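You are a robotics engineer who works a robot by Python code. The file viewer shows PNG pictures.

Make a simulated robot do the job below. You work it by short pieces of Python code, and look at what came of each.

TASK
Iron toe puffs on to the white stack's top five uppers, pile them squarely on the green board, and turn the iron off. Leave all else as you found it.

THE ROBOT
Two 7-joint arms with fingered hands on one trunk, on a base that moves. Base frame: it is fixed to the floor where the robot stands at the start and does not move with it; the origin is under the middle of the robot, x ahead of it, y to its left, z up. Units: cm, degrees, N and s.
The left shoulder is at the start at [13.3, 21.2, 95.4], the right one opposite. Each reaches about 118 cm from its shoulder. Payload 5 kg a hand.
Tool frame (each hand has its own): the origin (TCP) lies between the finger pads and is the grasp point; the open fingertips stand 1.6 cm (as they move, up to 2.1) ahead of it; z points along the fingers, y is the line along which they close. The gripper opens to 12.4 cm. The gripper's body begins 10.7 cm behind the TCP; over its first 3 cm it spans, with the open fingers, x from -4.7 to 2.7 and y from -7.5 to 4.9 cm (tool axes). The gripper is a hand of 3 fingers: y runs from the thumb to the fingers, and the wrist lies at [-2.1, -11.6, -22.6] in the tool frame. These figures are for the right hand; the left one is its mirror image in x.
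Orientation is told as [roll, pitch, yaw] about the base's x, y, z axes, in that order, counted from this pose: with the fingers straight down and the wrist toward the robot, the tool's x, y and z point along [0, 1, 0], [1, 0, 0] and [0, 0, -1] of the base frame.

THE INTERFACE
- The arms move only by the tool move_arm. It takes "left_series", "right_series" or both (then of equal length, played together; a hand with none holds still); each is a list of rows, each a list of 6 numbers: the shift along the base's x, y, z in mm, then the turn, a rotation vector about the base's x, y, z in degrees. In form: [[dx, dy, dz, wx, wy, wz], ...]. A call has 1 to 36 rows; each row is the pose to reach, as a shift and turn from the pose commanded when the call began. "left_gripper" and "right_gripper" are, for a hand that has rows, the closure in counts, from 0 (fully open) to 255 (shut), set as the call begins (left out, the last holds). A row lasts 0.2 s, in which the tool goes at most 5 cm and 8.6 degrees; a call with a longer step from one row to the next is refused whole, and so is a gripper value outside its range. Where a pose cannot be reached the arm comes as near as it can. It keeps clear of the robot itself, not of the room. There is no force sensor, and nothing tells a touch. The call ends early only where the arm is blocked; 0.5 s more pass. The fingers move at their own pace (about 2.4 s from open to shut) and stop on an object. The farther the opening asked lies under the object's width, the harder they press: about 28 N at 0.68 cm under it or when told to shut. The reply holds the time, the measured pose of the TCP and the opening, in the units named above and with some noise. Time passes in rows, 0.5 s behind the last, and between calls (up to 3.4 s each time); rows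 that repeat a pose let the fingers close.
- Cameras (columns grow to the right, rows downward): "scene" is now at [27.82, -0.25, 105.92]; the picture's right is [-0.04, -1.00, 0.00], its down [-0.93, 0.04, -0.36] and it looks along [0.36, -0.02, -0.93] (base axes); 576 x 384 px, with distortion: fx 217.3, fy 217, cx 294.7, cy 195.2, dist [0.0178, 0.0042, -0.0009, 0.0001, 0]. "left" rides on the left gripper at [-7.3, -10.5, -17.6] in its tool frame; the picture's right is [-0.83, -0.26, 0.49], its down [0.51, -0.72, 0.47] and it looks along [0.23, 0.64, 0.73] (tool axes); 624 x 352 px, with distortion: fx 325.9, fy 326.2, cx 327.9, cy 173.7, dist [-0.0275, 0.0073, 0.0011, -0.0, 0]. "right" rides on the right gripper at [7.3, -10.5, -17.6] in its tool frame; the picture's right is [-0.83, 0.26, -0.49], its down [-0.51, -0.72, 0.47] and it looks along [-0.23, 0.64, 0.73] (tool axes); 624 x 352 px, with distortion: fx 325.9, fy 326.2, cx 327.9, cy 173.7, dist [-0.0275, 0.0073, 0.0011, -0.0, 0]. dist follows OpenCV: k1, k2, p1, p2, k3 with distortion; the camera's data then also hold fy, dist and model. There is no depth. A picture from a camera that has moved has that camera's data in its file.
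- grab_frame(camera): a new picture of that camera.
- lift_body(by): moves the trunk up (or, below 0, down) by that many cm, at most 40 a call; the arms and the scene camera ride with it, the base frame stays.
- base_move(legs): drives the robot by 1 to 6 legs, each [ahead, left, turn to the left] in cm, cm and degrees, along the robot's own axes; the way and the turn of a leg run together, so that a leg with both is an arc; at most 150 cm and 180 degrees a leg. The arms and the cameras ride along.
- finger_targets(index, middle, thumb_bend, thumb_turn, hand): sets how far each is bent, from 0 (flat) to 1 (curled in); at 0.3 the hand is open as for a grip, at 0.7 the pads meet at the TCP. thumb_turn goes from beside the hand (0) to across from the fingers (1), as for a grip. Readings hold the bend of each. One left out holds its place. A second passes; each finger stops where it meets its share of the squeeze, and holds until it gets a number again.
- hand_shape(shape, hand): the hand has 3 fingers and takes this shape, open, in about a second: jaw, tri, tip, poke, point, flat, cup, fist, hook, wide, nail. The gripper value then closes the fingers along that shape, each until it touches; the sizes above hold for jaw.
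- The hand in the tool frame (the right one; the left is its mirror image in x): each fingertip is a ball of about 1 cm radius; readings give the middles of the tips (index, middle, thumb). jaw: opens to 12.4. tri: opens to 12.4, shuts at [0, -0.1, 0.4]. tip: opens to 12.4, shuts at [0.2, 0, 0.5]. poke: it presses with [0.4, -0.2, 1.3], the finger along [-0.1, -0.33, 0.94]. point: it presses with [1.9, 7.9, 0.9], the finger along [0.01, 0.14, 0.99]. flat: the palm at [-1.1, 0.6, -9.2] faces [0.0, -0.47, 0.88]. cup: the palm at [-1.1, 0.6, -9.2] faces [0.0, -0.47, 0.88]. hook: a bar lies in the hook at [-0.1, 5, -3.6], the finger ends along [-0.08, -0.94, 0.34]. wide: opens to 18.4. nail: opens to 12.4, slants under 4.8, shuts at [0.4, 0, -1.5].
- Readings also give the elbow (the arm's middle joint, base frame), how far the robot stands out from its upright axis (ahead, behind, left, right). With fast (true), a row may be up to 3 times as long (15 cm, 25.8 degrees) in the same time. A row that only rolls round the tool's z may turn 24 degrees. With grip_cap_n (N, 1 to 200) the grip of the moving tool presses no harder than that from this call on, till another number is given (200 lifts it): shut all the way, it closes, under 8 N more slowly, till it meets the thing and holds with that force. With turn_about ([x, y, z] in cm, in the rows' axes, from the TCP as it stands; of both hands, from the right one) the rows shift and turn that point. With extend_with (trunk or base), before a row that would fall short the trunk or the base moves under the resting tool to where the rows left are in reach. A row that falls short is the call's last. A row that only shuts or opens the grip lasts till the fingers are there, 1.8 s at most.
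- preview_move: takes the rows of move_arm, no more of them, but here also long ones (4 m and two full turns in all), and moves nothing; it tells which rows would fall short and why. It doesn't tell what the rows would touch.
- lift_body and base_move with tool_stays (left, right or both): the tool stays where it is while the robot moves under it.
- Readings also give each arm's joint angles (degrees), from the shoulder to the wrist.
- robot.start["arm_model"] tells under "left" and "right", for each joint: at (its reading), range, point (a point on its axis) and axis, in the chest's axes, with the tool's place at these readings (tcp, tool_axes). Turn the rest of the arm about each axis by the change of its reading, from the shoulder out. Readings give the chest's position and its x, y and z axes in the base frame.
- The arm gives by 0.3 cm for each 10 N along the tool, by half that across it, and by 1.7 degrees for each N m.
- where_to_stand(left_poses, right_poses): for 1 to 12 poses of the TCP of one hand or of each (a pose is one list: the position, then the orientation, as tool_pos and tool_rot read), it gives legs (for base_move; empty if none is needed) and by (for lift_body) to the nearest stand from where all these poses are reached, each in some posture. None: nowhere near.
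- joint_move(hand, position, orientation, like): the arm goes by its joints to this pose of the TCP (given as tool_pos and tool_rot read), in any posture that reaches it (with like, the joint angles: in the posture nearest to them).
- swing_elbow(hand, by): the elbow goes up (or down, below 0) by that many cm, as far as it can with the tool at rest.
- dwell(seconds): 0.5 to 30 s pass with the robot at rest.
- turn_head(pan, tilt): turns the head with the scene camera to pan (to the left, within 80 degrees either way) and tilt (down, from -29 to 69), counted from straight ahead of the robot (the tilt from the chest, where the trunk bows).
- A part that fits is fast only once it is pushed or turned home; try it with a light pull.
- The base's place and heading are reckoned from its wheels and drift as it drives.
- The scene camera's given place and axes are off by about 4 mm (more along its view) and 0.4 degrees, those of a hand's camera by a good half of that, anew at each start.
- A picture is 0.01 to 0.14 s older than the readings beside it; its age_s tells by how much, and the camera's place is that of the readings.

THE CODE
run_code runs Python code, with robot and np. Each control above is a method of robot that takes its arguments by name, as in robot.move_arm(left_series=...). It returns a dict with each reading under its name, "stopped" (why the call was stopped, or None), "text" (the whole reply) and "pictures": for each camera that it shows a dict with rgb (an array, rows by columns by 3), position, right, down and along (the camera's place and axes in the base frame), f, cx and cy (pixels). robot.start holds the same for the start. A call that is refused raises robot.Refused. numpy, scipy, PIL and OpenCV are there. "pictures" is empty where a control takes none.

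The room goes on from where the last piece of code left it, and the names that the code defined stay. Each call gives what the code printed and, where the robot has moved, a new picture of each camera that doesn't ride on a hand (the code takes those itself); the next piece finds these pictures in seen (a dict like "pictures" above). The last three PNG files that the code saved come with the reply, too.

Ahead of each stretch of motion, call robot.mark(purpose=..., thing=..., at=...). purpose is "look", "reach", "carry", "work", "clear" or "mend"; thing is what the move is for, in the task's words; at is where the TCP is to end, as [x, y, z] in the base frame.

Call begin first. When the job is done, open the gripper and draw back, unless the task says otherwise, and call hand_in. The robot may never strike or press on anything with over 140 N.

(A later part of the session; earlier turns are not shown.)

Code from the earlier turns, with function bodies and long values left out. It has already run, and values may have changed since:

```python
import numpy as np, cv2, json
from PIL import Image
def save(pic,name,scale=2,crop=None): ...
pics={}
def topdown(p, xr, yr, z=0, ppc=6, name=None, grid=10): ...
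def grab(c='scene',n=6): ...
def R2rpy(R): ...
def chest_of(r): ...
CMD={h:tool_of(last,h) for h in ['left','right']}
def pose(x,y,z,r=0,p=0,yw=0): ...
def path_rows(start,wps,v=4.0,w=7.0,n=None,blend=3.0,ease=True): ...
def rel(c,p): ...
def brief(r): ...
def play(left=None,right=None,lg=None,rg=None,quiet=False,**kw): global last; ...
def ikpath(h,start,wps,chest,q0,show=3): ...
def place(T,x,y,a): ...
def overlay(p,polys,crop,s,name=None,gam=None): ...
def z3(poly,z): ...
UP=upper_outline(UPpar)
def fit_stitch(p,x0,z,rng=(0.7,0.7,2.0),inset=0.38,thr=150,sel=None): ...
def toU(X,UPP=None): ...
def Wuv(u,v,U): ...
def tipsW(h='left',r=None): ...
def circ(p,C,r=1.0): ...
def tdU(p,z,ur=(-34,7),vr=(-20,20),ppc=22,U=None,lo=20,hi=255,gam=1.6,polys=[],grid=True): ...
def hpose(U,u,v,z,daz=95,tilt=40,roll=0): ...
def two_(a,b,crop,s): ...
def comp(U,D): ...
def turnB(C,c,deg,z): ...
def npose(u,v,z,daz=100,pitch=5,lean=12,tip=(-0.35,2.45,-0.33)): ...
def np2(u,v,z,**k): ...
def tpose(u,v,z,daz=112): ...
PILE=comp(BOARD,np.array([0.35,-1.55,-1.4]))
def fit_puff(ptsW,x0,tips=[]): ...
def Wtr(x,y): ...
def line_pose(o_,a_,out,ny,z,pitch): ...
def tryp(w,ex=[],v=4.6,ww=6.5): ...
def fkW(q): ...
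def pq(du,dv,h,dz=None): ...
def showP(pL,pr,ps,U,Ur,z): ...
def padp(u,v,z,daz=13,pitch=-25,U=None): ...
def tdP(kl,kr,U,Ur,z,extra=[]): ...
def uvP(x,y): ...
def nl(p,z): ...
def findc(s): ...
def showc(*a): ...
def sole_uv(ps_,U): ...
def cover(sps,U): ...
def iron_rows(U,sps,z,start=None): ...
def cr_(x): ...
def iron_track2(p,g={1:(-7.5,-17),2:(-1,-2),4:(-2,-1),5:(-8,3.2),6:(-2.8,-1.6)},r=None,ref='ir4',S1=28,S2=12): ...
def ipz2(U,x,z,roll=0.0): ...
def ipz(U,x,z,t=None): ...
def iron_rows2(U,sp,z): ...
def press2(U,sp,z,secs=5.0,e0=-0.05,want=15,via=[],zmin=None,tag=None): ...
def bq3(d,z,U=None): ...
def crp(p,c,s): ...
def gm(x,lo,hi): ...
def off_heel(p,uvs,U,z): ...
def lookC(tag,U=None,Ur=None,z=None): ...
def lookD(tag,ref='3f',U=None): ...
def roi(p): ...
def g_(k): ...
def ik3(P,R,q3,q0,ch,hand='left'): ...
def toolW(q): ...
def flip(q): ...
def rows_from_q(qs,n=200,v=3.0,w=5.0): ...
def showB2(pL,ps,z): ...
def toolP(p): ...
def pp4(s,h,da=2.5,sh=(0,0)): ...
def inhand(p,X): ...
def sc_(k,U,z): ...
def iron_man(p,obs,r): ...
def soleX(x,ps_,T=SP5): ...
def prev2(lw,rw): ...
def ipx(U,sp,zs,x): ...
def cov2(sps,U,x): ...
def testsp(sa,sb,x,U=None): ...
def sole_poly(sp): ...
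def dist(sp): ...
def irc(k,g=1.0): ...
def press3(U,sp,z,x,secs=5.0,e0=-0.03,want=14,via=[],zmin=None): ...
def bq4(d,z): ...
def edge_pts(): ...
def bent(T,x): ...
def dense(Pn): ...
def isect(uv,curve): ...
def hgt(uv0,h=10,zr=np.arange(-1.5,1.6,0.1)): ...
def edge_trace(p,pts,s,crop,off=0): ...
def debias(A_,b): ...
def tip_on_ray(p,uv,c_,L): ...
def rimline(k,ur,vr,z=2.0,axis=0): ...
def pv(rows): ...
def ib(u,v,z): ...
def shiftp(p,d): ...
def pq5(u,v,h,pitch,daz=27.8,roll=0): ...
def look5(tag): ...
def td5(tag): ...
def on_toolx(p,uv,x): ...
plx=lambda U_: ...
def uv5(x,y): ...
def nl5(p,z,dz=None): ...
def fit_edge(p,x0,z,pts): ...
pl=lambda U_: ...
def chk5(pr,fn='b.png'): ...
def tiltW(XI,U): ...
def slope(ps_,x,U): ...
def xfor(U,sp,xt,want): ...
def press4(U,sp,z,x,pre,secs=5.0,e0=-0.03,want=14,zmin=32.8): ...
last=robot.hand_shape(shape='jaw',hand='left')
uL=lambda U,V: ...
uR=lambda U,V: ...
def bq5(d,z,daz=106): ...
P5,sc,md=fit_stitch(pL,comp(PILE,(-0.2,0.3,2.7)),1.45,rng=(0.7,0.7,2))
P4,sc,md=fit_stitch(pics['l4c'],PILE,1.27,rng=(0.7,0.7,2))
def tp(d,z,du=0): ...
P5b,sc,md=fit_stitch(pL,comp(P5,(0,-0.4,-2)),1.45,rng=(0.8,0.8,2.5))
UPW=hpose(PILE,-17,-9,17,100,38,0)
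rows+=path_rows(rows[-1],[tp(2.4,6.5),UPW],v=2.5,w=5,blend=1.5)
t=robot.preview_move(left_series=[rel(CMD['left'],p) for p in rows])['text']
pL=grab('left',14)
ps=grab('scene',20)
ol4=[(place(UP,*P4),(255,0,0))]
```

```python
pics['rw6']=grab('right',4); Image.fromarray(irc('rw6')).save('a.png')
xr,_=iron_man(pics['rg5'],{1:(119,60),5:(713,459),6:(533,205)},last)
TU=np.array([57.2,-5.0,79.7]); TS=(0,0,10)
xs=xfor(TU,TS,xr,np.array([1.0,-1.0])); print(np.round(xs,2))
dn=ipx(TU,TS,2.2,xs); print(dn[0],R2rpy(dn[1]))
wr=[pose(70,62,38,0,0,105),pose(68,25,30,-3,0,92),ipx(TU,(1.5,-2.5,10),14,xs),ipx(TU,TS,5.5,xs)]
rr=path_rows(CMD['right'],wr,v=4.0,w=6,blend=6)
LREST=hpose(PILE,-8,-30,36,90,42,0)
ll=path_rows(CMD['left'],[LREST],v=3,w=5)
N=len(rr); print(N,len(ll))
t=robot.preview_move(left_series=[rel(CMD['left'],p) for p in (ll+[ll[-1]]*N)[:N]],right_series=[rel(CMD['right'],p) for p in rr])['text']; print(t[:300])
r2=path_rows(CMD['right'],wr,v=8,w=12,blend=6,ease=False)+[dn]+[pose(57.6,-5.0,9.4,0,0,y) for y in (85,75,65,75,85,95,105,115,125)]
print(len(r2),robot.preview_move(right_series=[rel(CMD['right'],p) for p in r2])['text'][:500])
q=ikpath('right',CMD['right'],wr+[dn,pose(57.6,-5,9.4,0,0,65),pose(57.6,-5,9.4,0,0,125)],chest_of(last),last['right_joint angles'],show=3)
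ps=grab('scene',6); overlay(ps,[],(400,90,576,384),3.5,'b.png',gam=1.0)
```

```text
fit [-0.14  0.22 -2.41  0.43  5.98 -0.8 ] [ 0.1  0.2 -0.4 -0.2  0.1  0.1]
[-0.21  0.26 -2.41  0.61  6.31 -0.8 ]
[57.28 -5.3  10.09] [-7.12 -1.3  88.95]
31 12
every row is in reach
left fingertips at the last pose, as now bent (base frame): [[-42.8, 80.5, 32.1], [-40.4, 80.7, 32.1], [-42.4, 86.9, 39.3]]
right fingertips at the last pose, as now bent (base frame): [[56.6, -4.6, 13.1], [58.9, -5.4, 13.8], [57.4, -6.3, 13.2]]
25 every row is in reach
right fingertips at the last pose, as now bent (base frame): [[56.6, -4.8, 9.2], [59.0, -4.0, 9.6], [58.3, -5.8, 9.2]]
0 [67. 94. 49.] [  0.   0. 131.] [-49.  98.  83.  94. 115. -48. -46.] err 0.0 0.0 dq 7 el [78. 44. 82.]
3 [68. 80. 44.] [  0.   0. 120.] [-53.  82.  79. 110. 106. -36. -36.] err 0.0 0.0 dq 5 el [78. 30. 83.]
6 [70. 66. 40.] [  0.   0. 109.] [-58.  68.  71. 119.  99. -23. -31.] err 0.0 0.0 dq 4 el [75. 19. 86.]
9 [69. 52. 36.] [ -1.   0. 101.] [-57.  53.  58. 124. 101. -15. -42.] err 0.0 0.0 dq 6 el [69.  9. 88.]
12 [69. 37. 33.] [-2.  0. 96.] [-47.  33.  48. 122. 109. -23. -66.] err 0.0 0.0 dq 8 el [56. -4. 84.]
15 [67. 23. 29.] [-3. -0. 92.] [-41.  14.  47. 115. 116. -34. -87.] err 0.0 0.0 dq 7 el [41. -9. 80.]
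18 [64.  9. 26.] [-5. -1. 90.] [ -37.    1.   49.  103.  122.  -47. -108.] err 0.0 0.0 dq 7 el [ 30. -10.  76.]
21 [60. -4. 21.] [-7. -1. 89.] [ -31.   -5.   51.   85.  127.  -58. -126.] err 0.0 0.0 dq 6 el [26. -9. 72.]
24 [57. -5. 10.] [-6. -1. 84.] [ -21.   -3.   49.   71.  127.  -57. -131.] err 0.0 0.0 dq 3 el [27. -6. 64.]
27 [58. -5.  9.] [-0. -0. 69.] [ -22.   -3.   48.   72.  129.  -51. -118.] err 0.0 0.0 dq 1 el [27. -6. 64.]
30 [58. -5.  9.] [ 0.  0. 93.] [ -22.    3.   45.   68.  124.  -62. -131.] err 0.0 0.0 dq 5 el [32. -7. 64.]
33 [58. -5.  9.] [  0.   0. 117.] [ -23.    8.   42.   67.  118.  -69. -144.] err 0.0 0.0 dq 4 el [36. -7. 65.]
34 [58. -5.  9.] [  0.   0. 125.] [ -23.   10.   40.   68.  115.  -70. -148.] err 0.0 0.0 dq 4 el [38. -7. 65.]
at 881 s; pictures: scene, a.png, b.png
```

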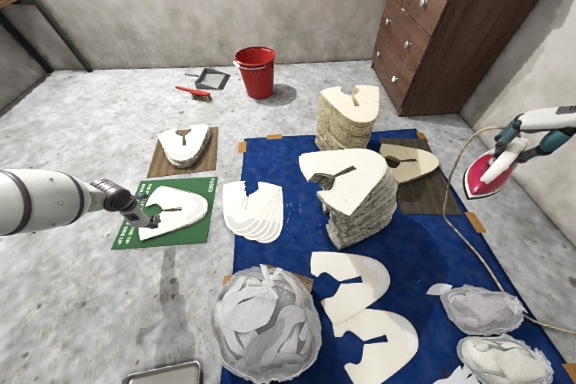

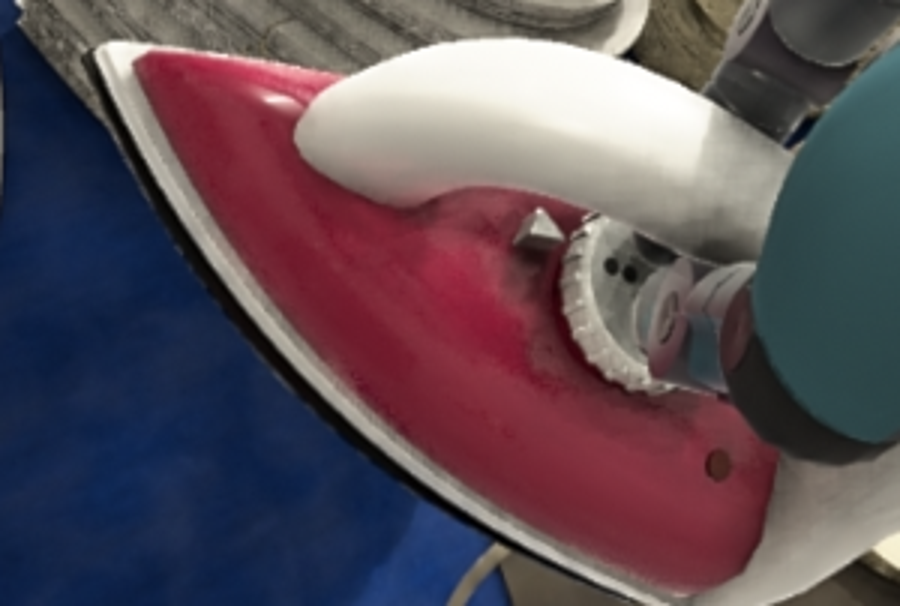

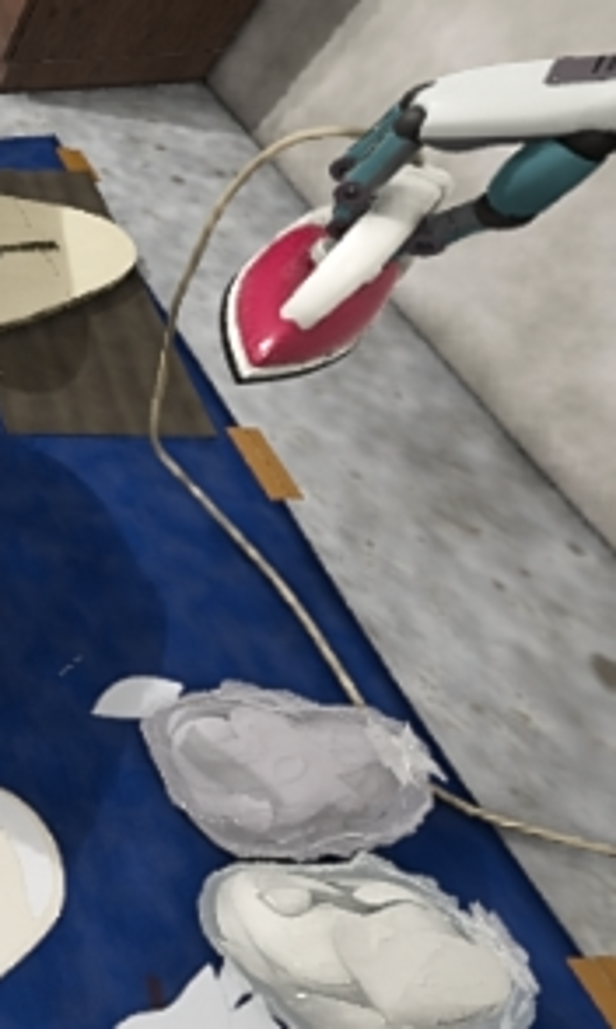

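```python
xr,_=iron_man(pics['rw6'],{1:(134,62),5:(718,465),6:(540,208)},last)
xs=xfor(TU,TS,xr,np.array([1.0,-1.0])); dn=ipx(TU,TS,2.2,xs); print(dn[0],R2rpy(dn[1]))
wr=[pose(70,62,38,0,0,105),pose(68,25,30,-3,0,92),ipx(TU,(1.5,-2.5,10),14,xs),ipx(TU,TS,5.5,xs)]
rr=path_rows(CMD['right'],wr,v=3.8,w=6,blend=6); N=len(rr)
t=robot.preview_move(left_series=[rel(CMD['left'],p) for p in (ll+[ll[-1]]*N)[:N]],right_series=[rel(CMD['right'],p) for p in rr])['text']; assert t.startswith('every') and N<=36,t
robot.mark(purpose='carry',thing='iron (back to its tile)',at=[float(v) for v in np.round(dn[0],1)])
play(left=ll,right=rr); rt=last
print(last['right_fingertips'])
pr=grab('right',4); pics['rt1']=pr
Image.fromarray(np.hstack([irc('rt1'),irc('ir2')])).save('a.png')
tile=np.array([[42.2,-12.8,2.3],[67.2,-12.8,2.3],[67.2,2.3,2.3],[42.2,2.3,2.3]])
overlay(pr,[(tile,(255,255,0))],(0,0,624,352),2,'b.png'); overlay(pics['ir2'],[(tile,(255,255,0))],(0,0,624,352),2,'c.png')
```

```text
fit [-0.27  0.24 -2.38  0.56  5.39  0.28] [ 0.1  0.2 -0.4 -0.2  0.1  0.1]
[57.12 -5.31 10.11] [-6.55 -1.35 90.03]
left [-41.95, 83.45, 35.95] [0.1, 48.1, -86.2] w 7.26 q [132.4, 96.3, -119.5, 123.4, -119.1, 53.2, 45.1] cmd-err [ 0.14  0.21 -0.05]
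right [57.15, -5.41, 13.42] [-6.3, -1.1, 89.9] w 0.81 q [-28.0, -1.0, 43.5, 75.9, 133.0, -55.6, -136.2] cmd-err [ 0.03 -0.1   0.01]
t 888.6 base [8.23, 22.49, 85.6] chest [9.52, 37.47, 84.9] stopped None
[[0.75, 0.69, 0.16], [-1.4, 0.1, 0.03], [0.0, -0.91, 0.25]]
at 889 s; pictures: scene, a.png, b.png, c.png
```

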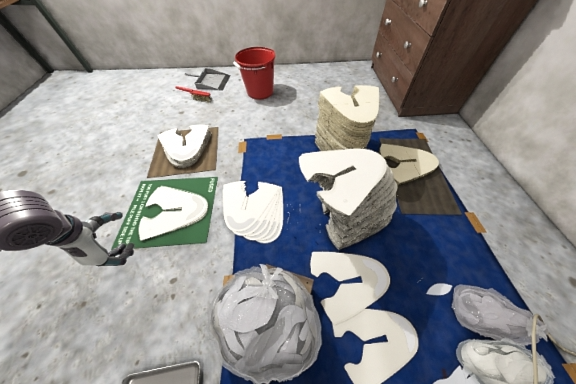

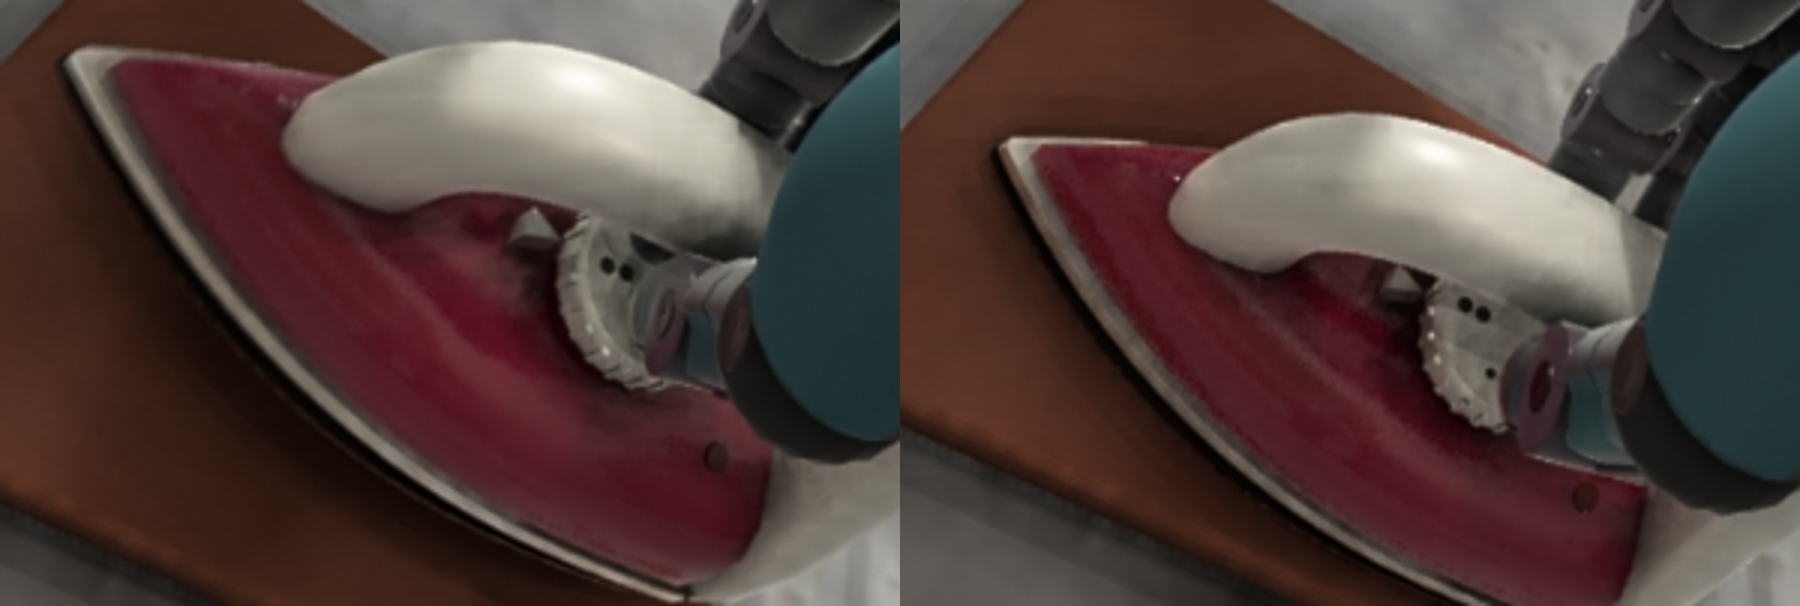

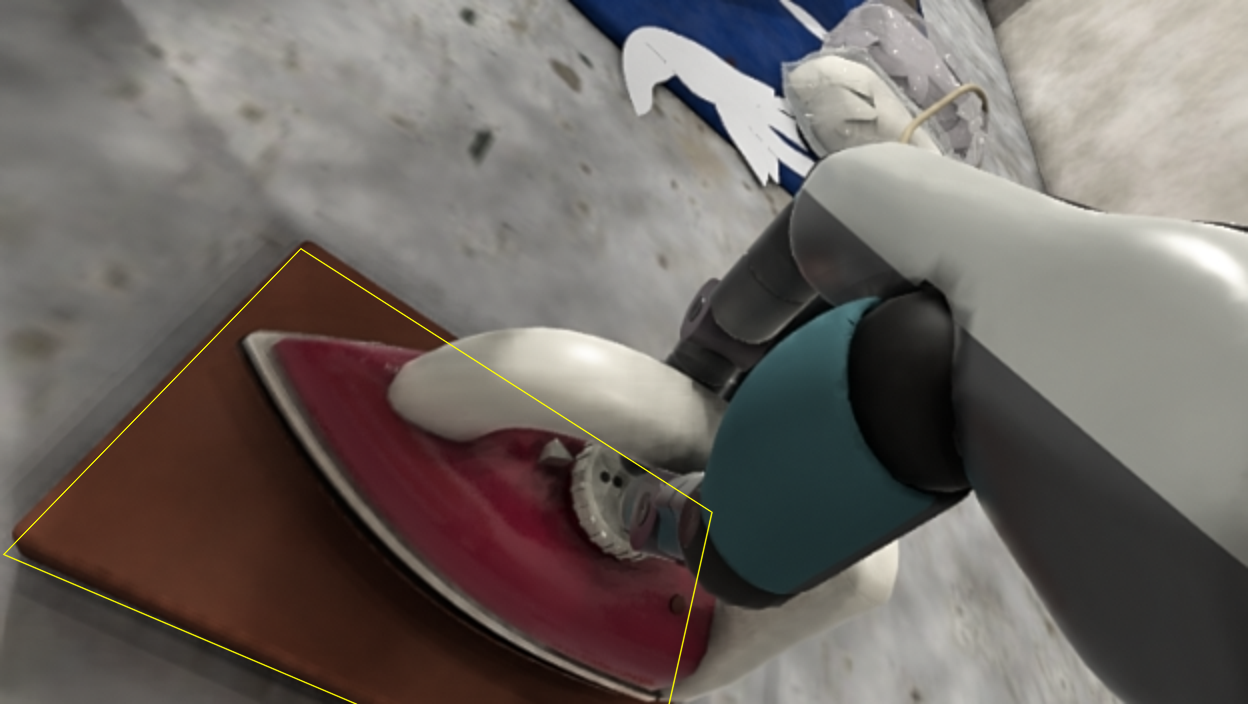

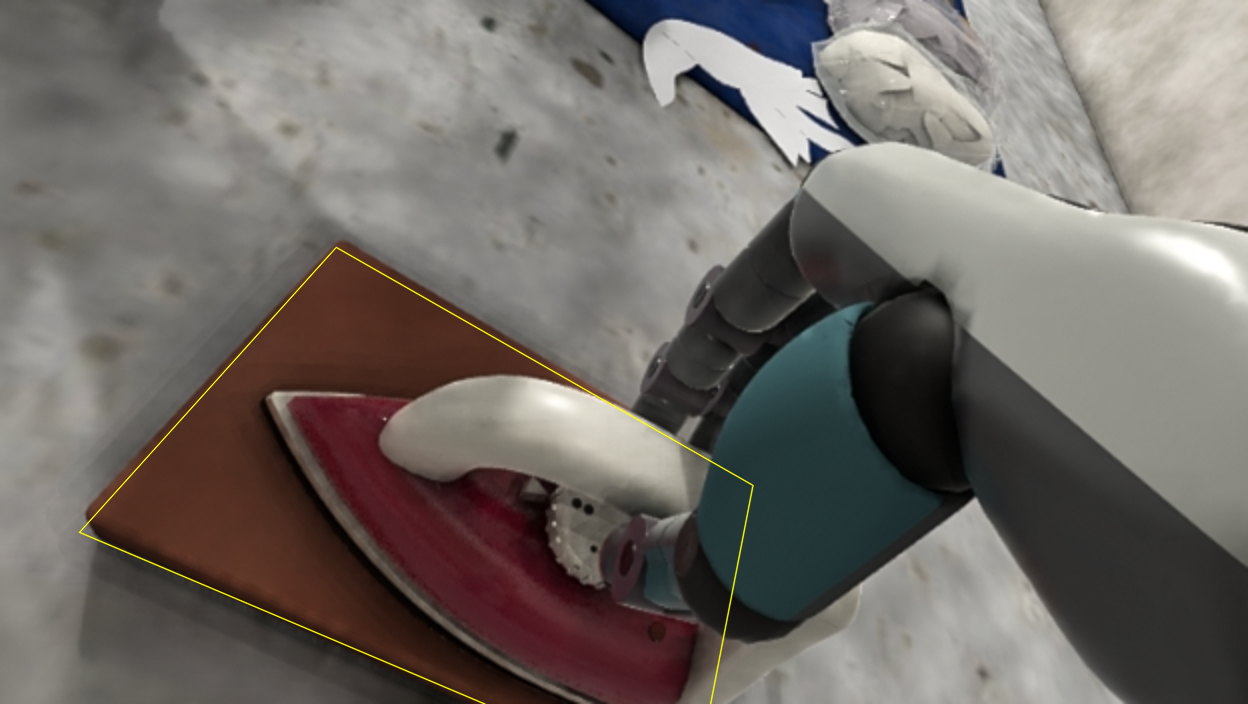

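```python
ps=grab('scene',16); pics['sret']=ps
print([k for k in pics if k.startswith('s')][:40])
K=['s31','sc_pre1','sl5f','sret']
Image.fromarray(np.vstack([np.hstack([np.array(Image.fromarray(pics[k]['rgb']).crop((410,260,576,384)).resize((830,620),Image.BICUBIC)) for k in kk]) for kk in (K[:2],K[2:])])).save('a.png')
Image.fromarray(np.vstack([np.hstack([np.array(topdown(pics[k],(55,110),(35,95),6,14,None,grid=5)) for k in kk]) for kk in (K[:2],K[2:])])).save('b.png')
```

```text
['s0', 's1', 's2', 's3', 's4', 's5', 's6', 's7', 's8', 's9', 's20', 's28', 's29', 's30', 's31', 's32', 's33', 's35', 's40', 'sc_pre1', 'sc_f1', 'su5', 'su6', 'su7', 'su8', 'su9', 'su17', 'sb1', 'sb2', 'sb3', 'sb4', 'sb5', 'st1', 'sp1', 'sp2', 'sh2', 'sl2a', 'sl2b', 'sl2c', 'sn0']
at 889 s; pictures: a.png, b.png
```

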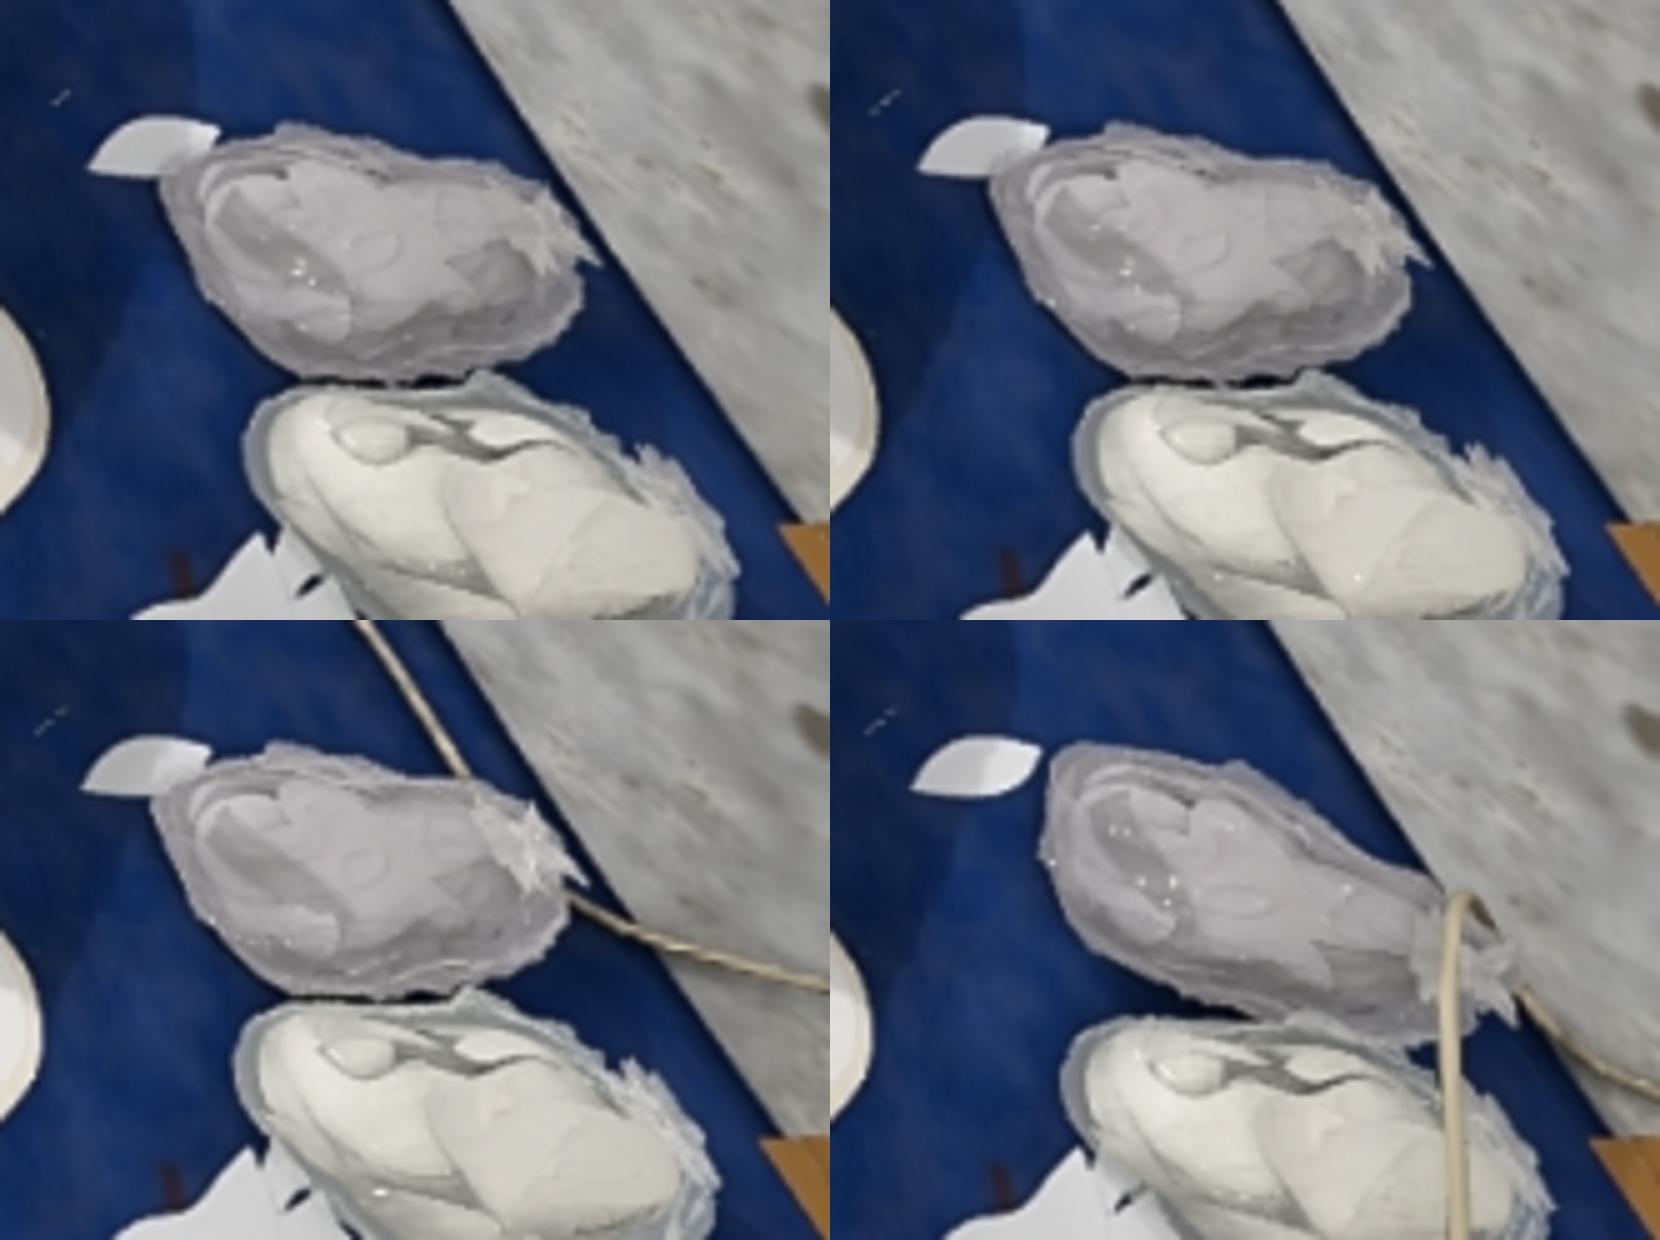

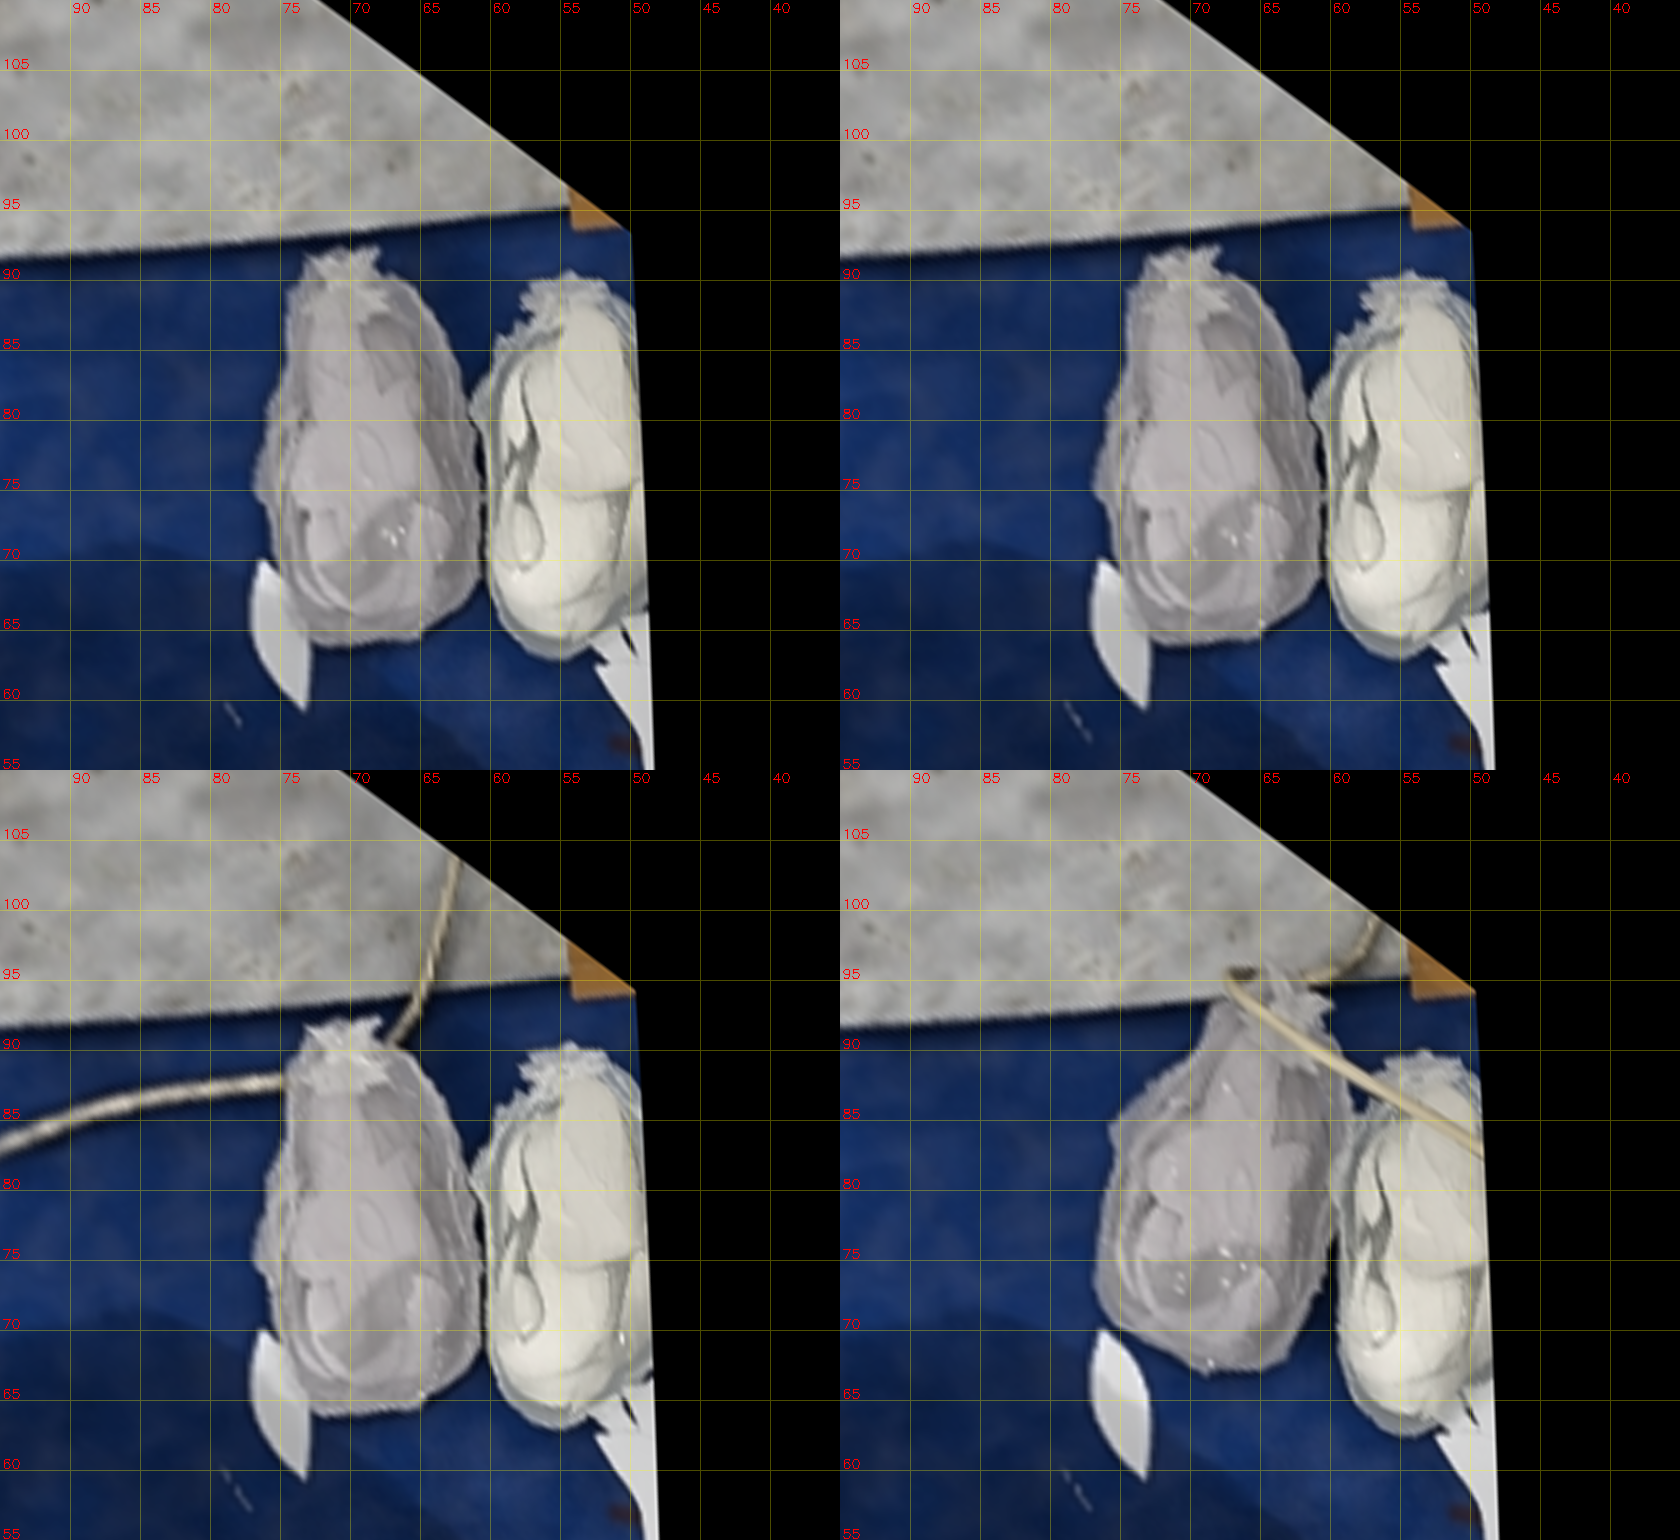

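```python
print([(k,np.round(pics[k]['position']).tolist(),np.round(pics[k]['along'],2).tolist()) for k in ['s0','s1','s2','s3','s4','s5','s6','s7','s8','s9']])
Image.fromarray(np.vstack([np.hstack([pics[k]['rgb'] for k in kk]) for kk in (('s0','s1','s2'),('s3','s4','s5'),('s6','s7','s8'))])).save('a.png')
pr=grab('right',12); pics['rt2']=pr
overlay(pr,[],(370,0,530,110),8,'b.png')
print({k:v for k,v in last.items() if k not in ('pictures','text')})
```

```text
[('s0', [28.0, -0.0, 106.0], [0.36, -0.02, -0.93]), ('s1', [26.0, 7.0, 108.0], [0.32, 0.56, -0.77]), ('s2', [26.0, -8.0, 110.0], [0.35, -0.74, -0.57]), ('s3', [24.0, -9.0, 114.0], [0.17, -0.95, -0.26]), ('s4', [24.0, 9.0, 111.0], [0.15, 0.85, -0.5]), ('s5', [7.0, 8.0, 153.0], [0.17, 0.62, -0.77]), ('s6', [3.0, 12.0, 152.0], [0.1, 0.57, -0.82]), ('s7', [3.0, 12.0, 152.0], [0.1, 0.57, -0.82]), ('s8', [7.0, 29.0, 107.0], [0.1, 0.57, -0.82]), ('s9', [7.0, 29.0, 108.0], [0.1, 0.57, -0.82])]
{'stopped': None, 'clock': 888.6, 'left_tool_pos': [-41.95, 83.45, 35.95], 'left_tool_rot': [0.1, 48.1, -86.2], 'left_gripper_width': 7.26, 'left_shape': 'jaw', 'left_bend': [0.46, 0.46, 0.48, 1.0], 'left_fingertips': [[-0.89, 4.67, 0.53], [1.62, 4.68, 0.52], [-0.01, -4.91, 0.31]], 'left_joint angles': [132.4, 96.3, -119.5, 123.4, -119.1, 53.2, 45.1], 'left_elbow': [-59.65, 42.15, 81.89], 'right_tool_pos': [57.15, -5.41, 13.42], 'right_tool_rot': [-6.3, -1.1, 89.9], 'right_gripper_width': 0.81, 'right_shape': 'jaw', 'right_bend': [0.71, 0.73, 0.67, 1.0], 'right_fingertips': [[0.75, 0.69, 0.16], [-1.4, 0.1, 0.03], [0.0, -0.91, 0.25]], 'right_joint angles': [-28.0, -1.0, 43.5, 75.9, 133.0, -55.6, -136.2], 'right_elbow': [28.73, -8.47, 69.21], "left joints allow a turn about the tool's z of": [60.0, -100.0], "right joints allow a turn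 about the tool's z of": [130.0, -300.0], 'trunk travel left (down, up)': [-3.3, 53.1], 'robot x, y, heading': [8.23, 22.49, 85.6], 'stands out': [62.1, 45.3, 77.1, 58.1], 'chest position': [9.52, 37.47, 84.9], 'chest axes': [[0.0526, 0.6729, -0.7379], [-0.9969, 0.0785, 0.0005], [0.0582, 0.7356, 0.6749]], 'head pan, tilt': [5.0, 54.9]}
at 889 s; pictures: a.png, b.png
```

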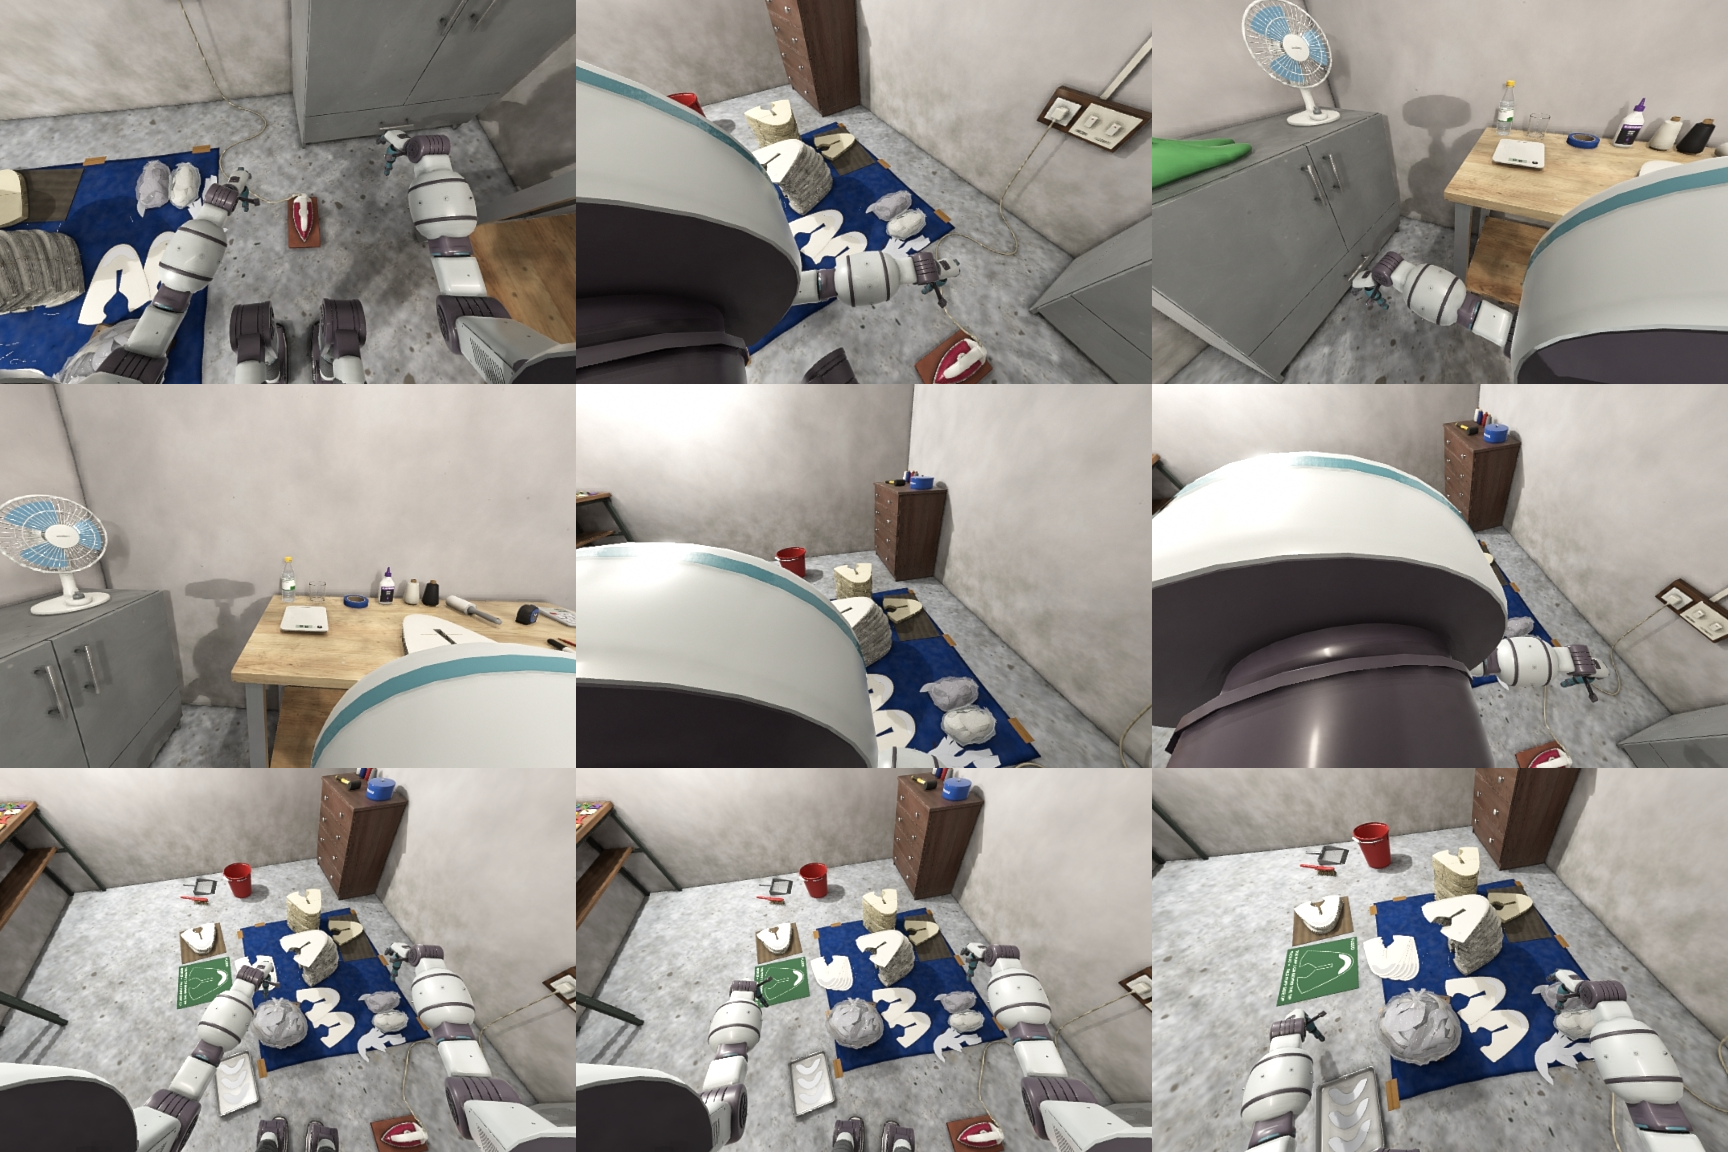

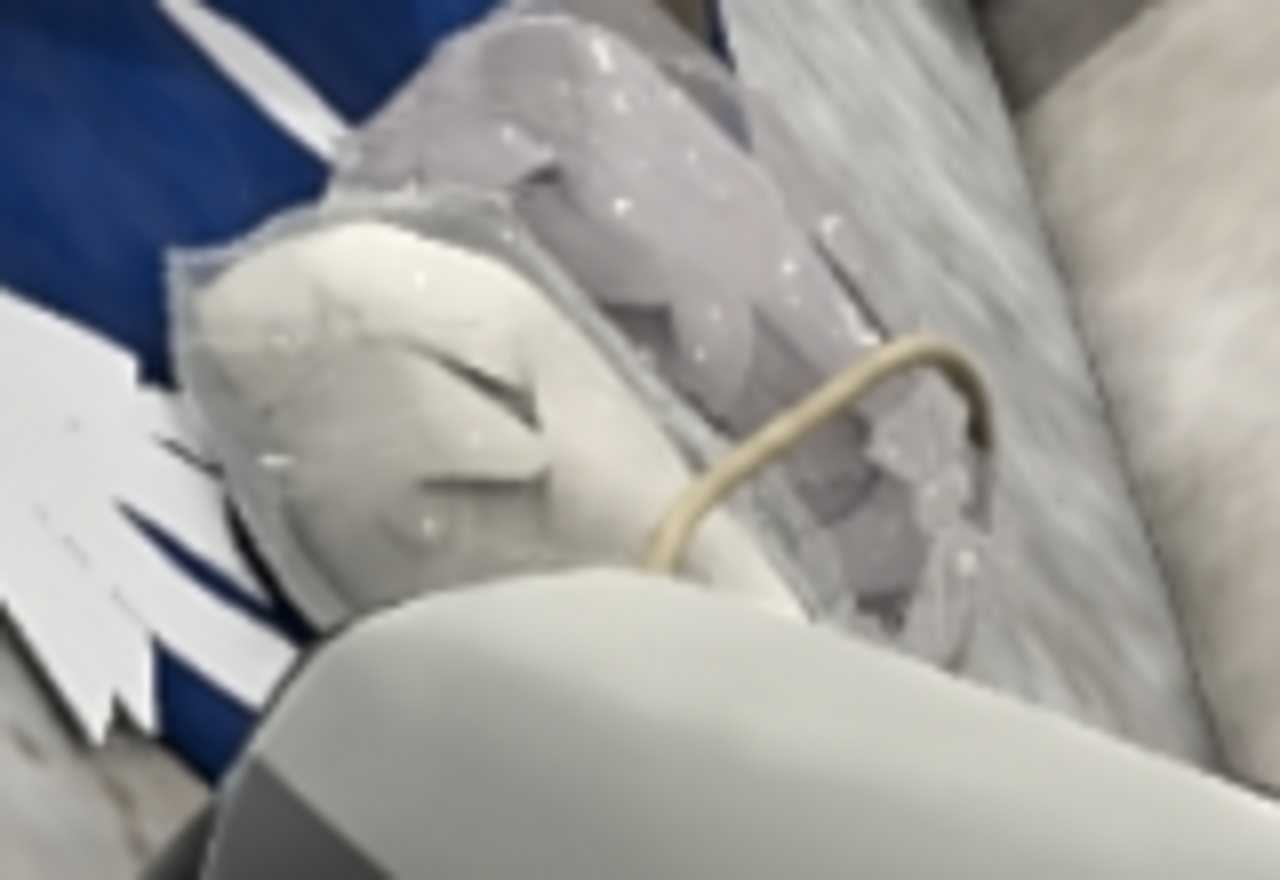

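```python
robot.mark(purpose='look',thing="iron's cord",at=[float(v) for v in np.round(CMD['right'][0],1)])
last=robot.turn_head(pan=-65,tilt=52); brief(last); print(last['head pan, tilt'])
ps=grab('scene',12); pics['sc1']=ps; print(np.round(ps['position'],1),np.round(ps['along'],2)); save(ps,'a.png',3)
```

```text
left [-41.94, 83.45, 35.96] [0.1, 48.1, -86.2] w 7.26 q [132.4, 96.3, -119.5, 123.4, -119.1, 53.2, 45.1] cmd-err [ 0.15  0.21 -0.04]
right [57.15, -5.4, 13.41] [-6.5, -1.6, 89.9] w 0.74 q [-27.8, -1.1, 43.7, 75.6, 133.2, -56.0, -136.6] cmd-err [ 0.03 -0.09  0.  ]
t 890.6 base [8.23, 22.49, 85.6] chest [9.52, 37.47, 84.9] stopped None
[-65.0, 51.9]
[17.4 51.  95.2] [ 0.58  0.22 -0.79]
at 891 s; pictures: scene, a.png
```

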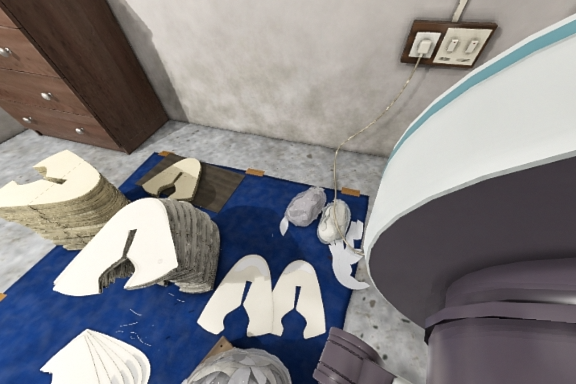

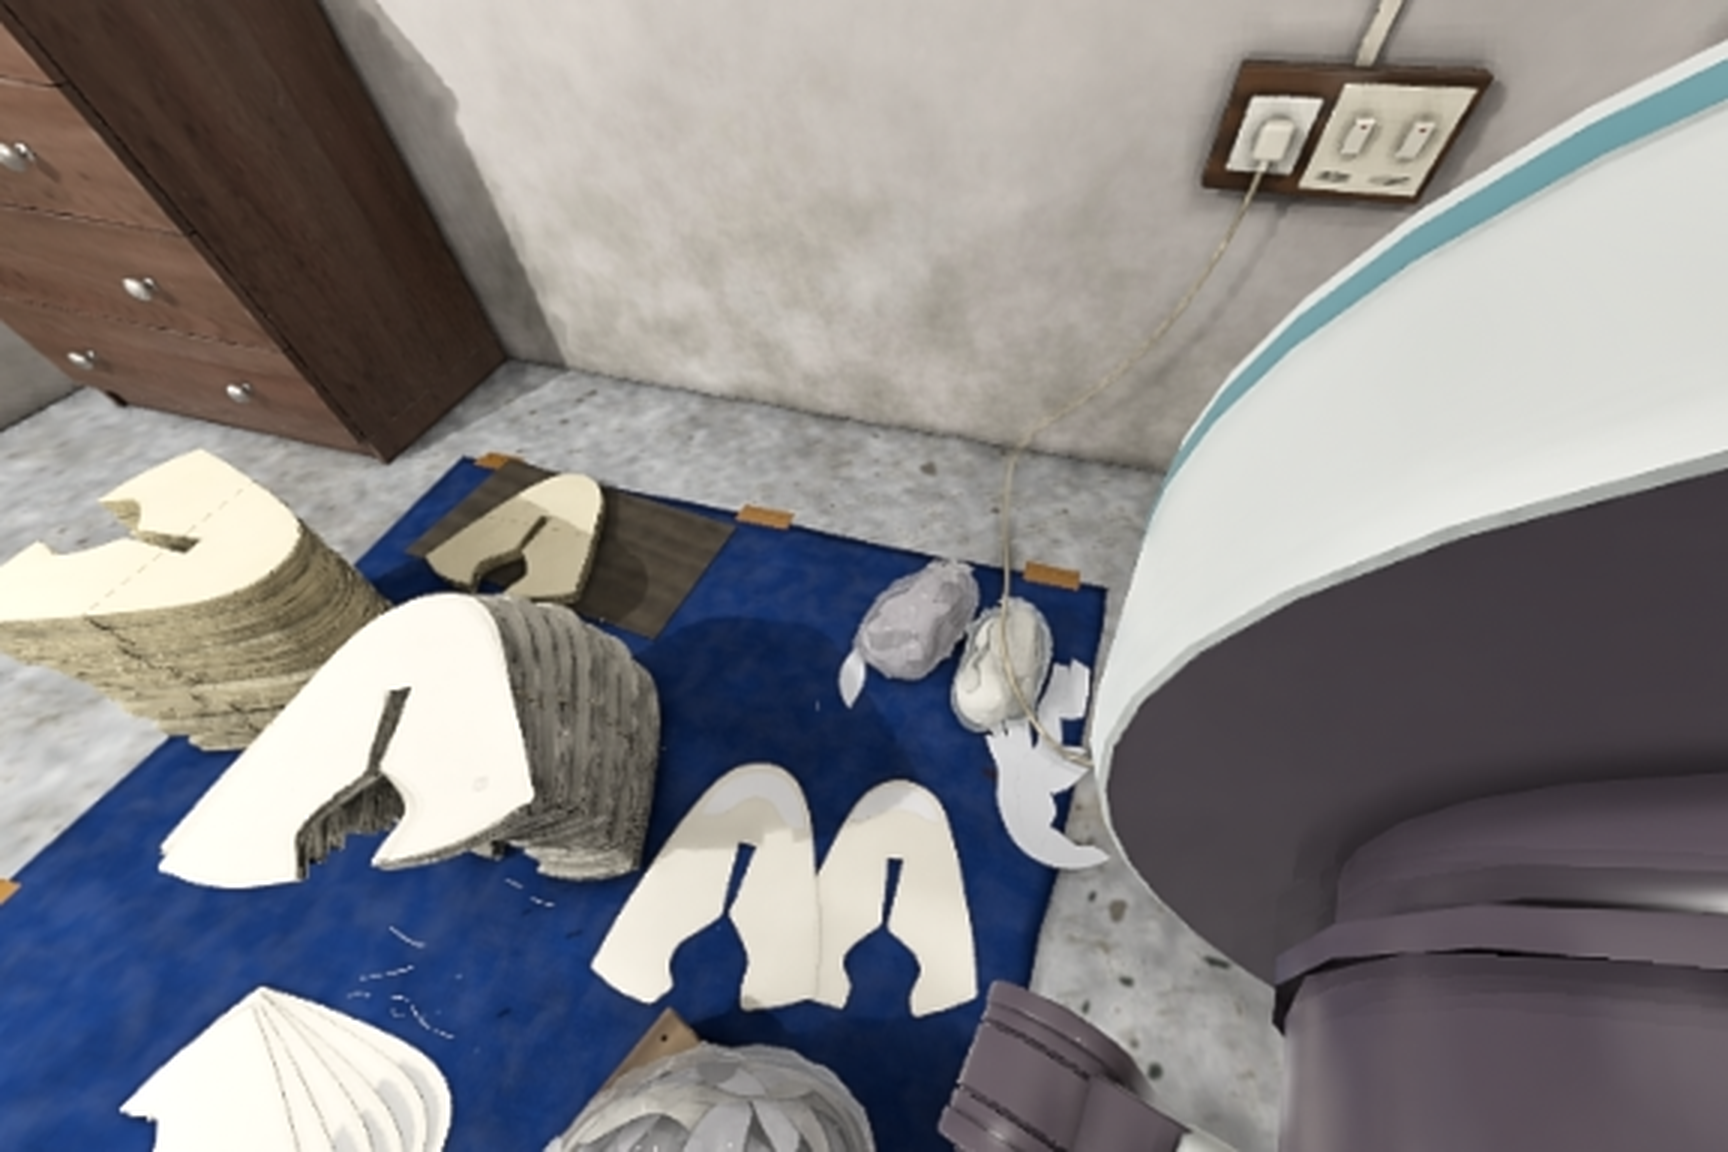

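```python
Image.fromarray(np.hstack([np.array(topdown(pics[k],(52,104),(35,85),6,17,None,grid=5)) for k in ('s31','sc1')])).save('a.png')
pr=grab('right',12); pics['rt3']=pr
Image.fromarray(np.hstack([crp(pics[k],(370,0,530,110),5.5) for k in ('rt2','rt3')])).save('b.png')
Image.fromarray(np.hstack([np.array(topdown(pics[k],(52,104),(35,85),6,12,None,grid=5)) for k in ('s0','s1','s4')])).save('c.png')
```

```text
at 892 s; pictures: a.png, b.png, c.png
```

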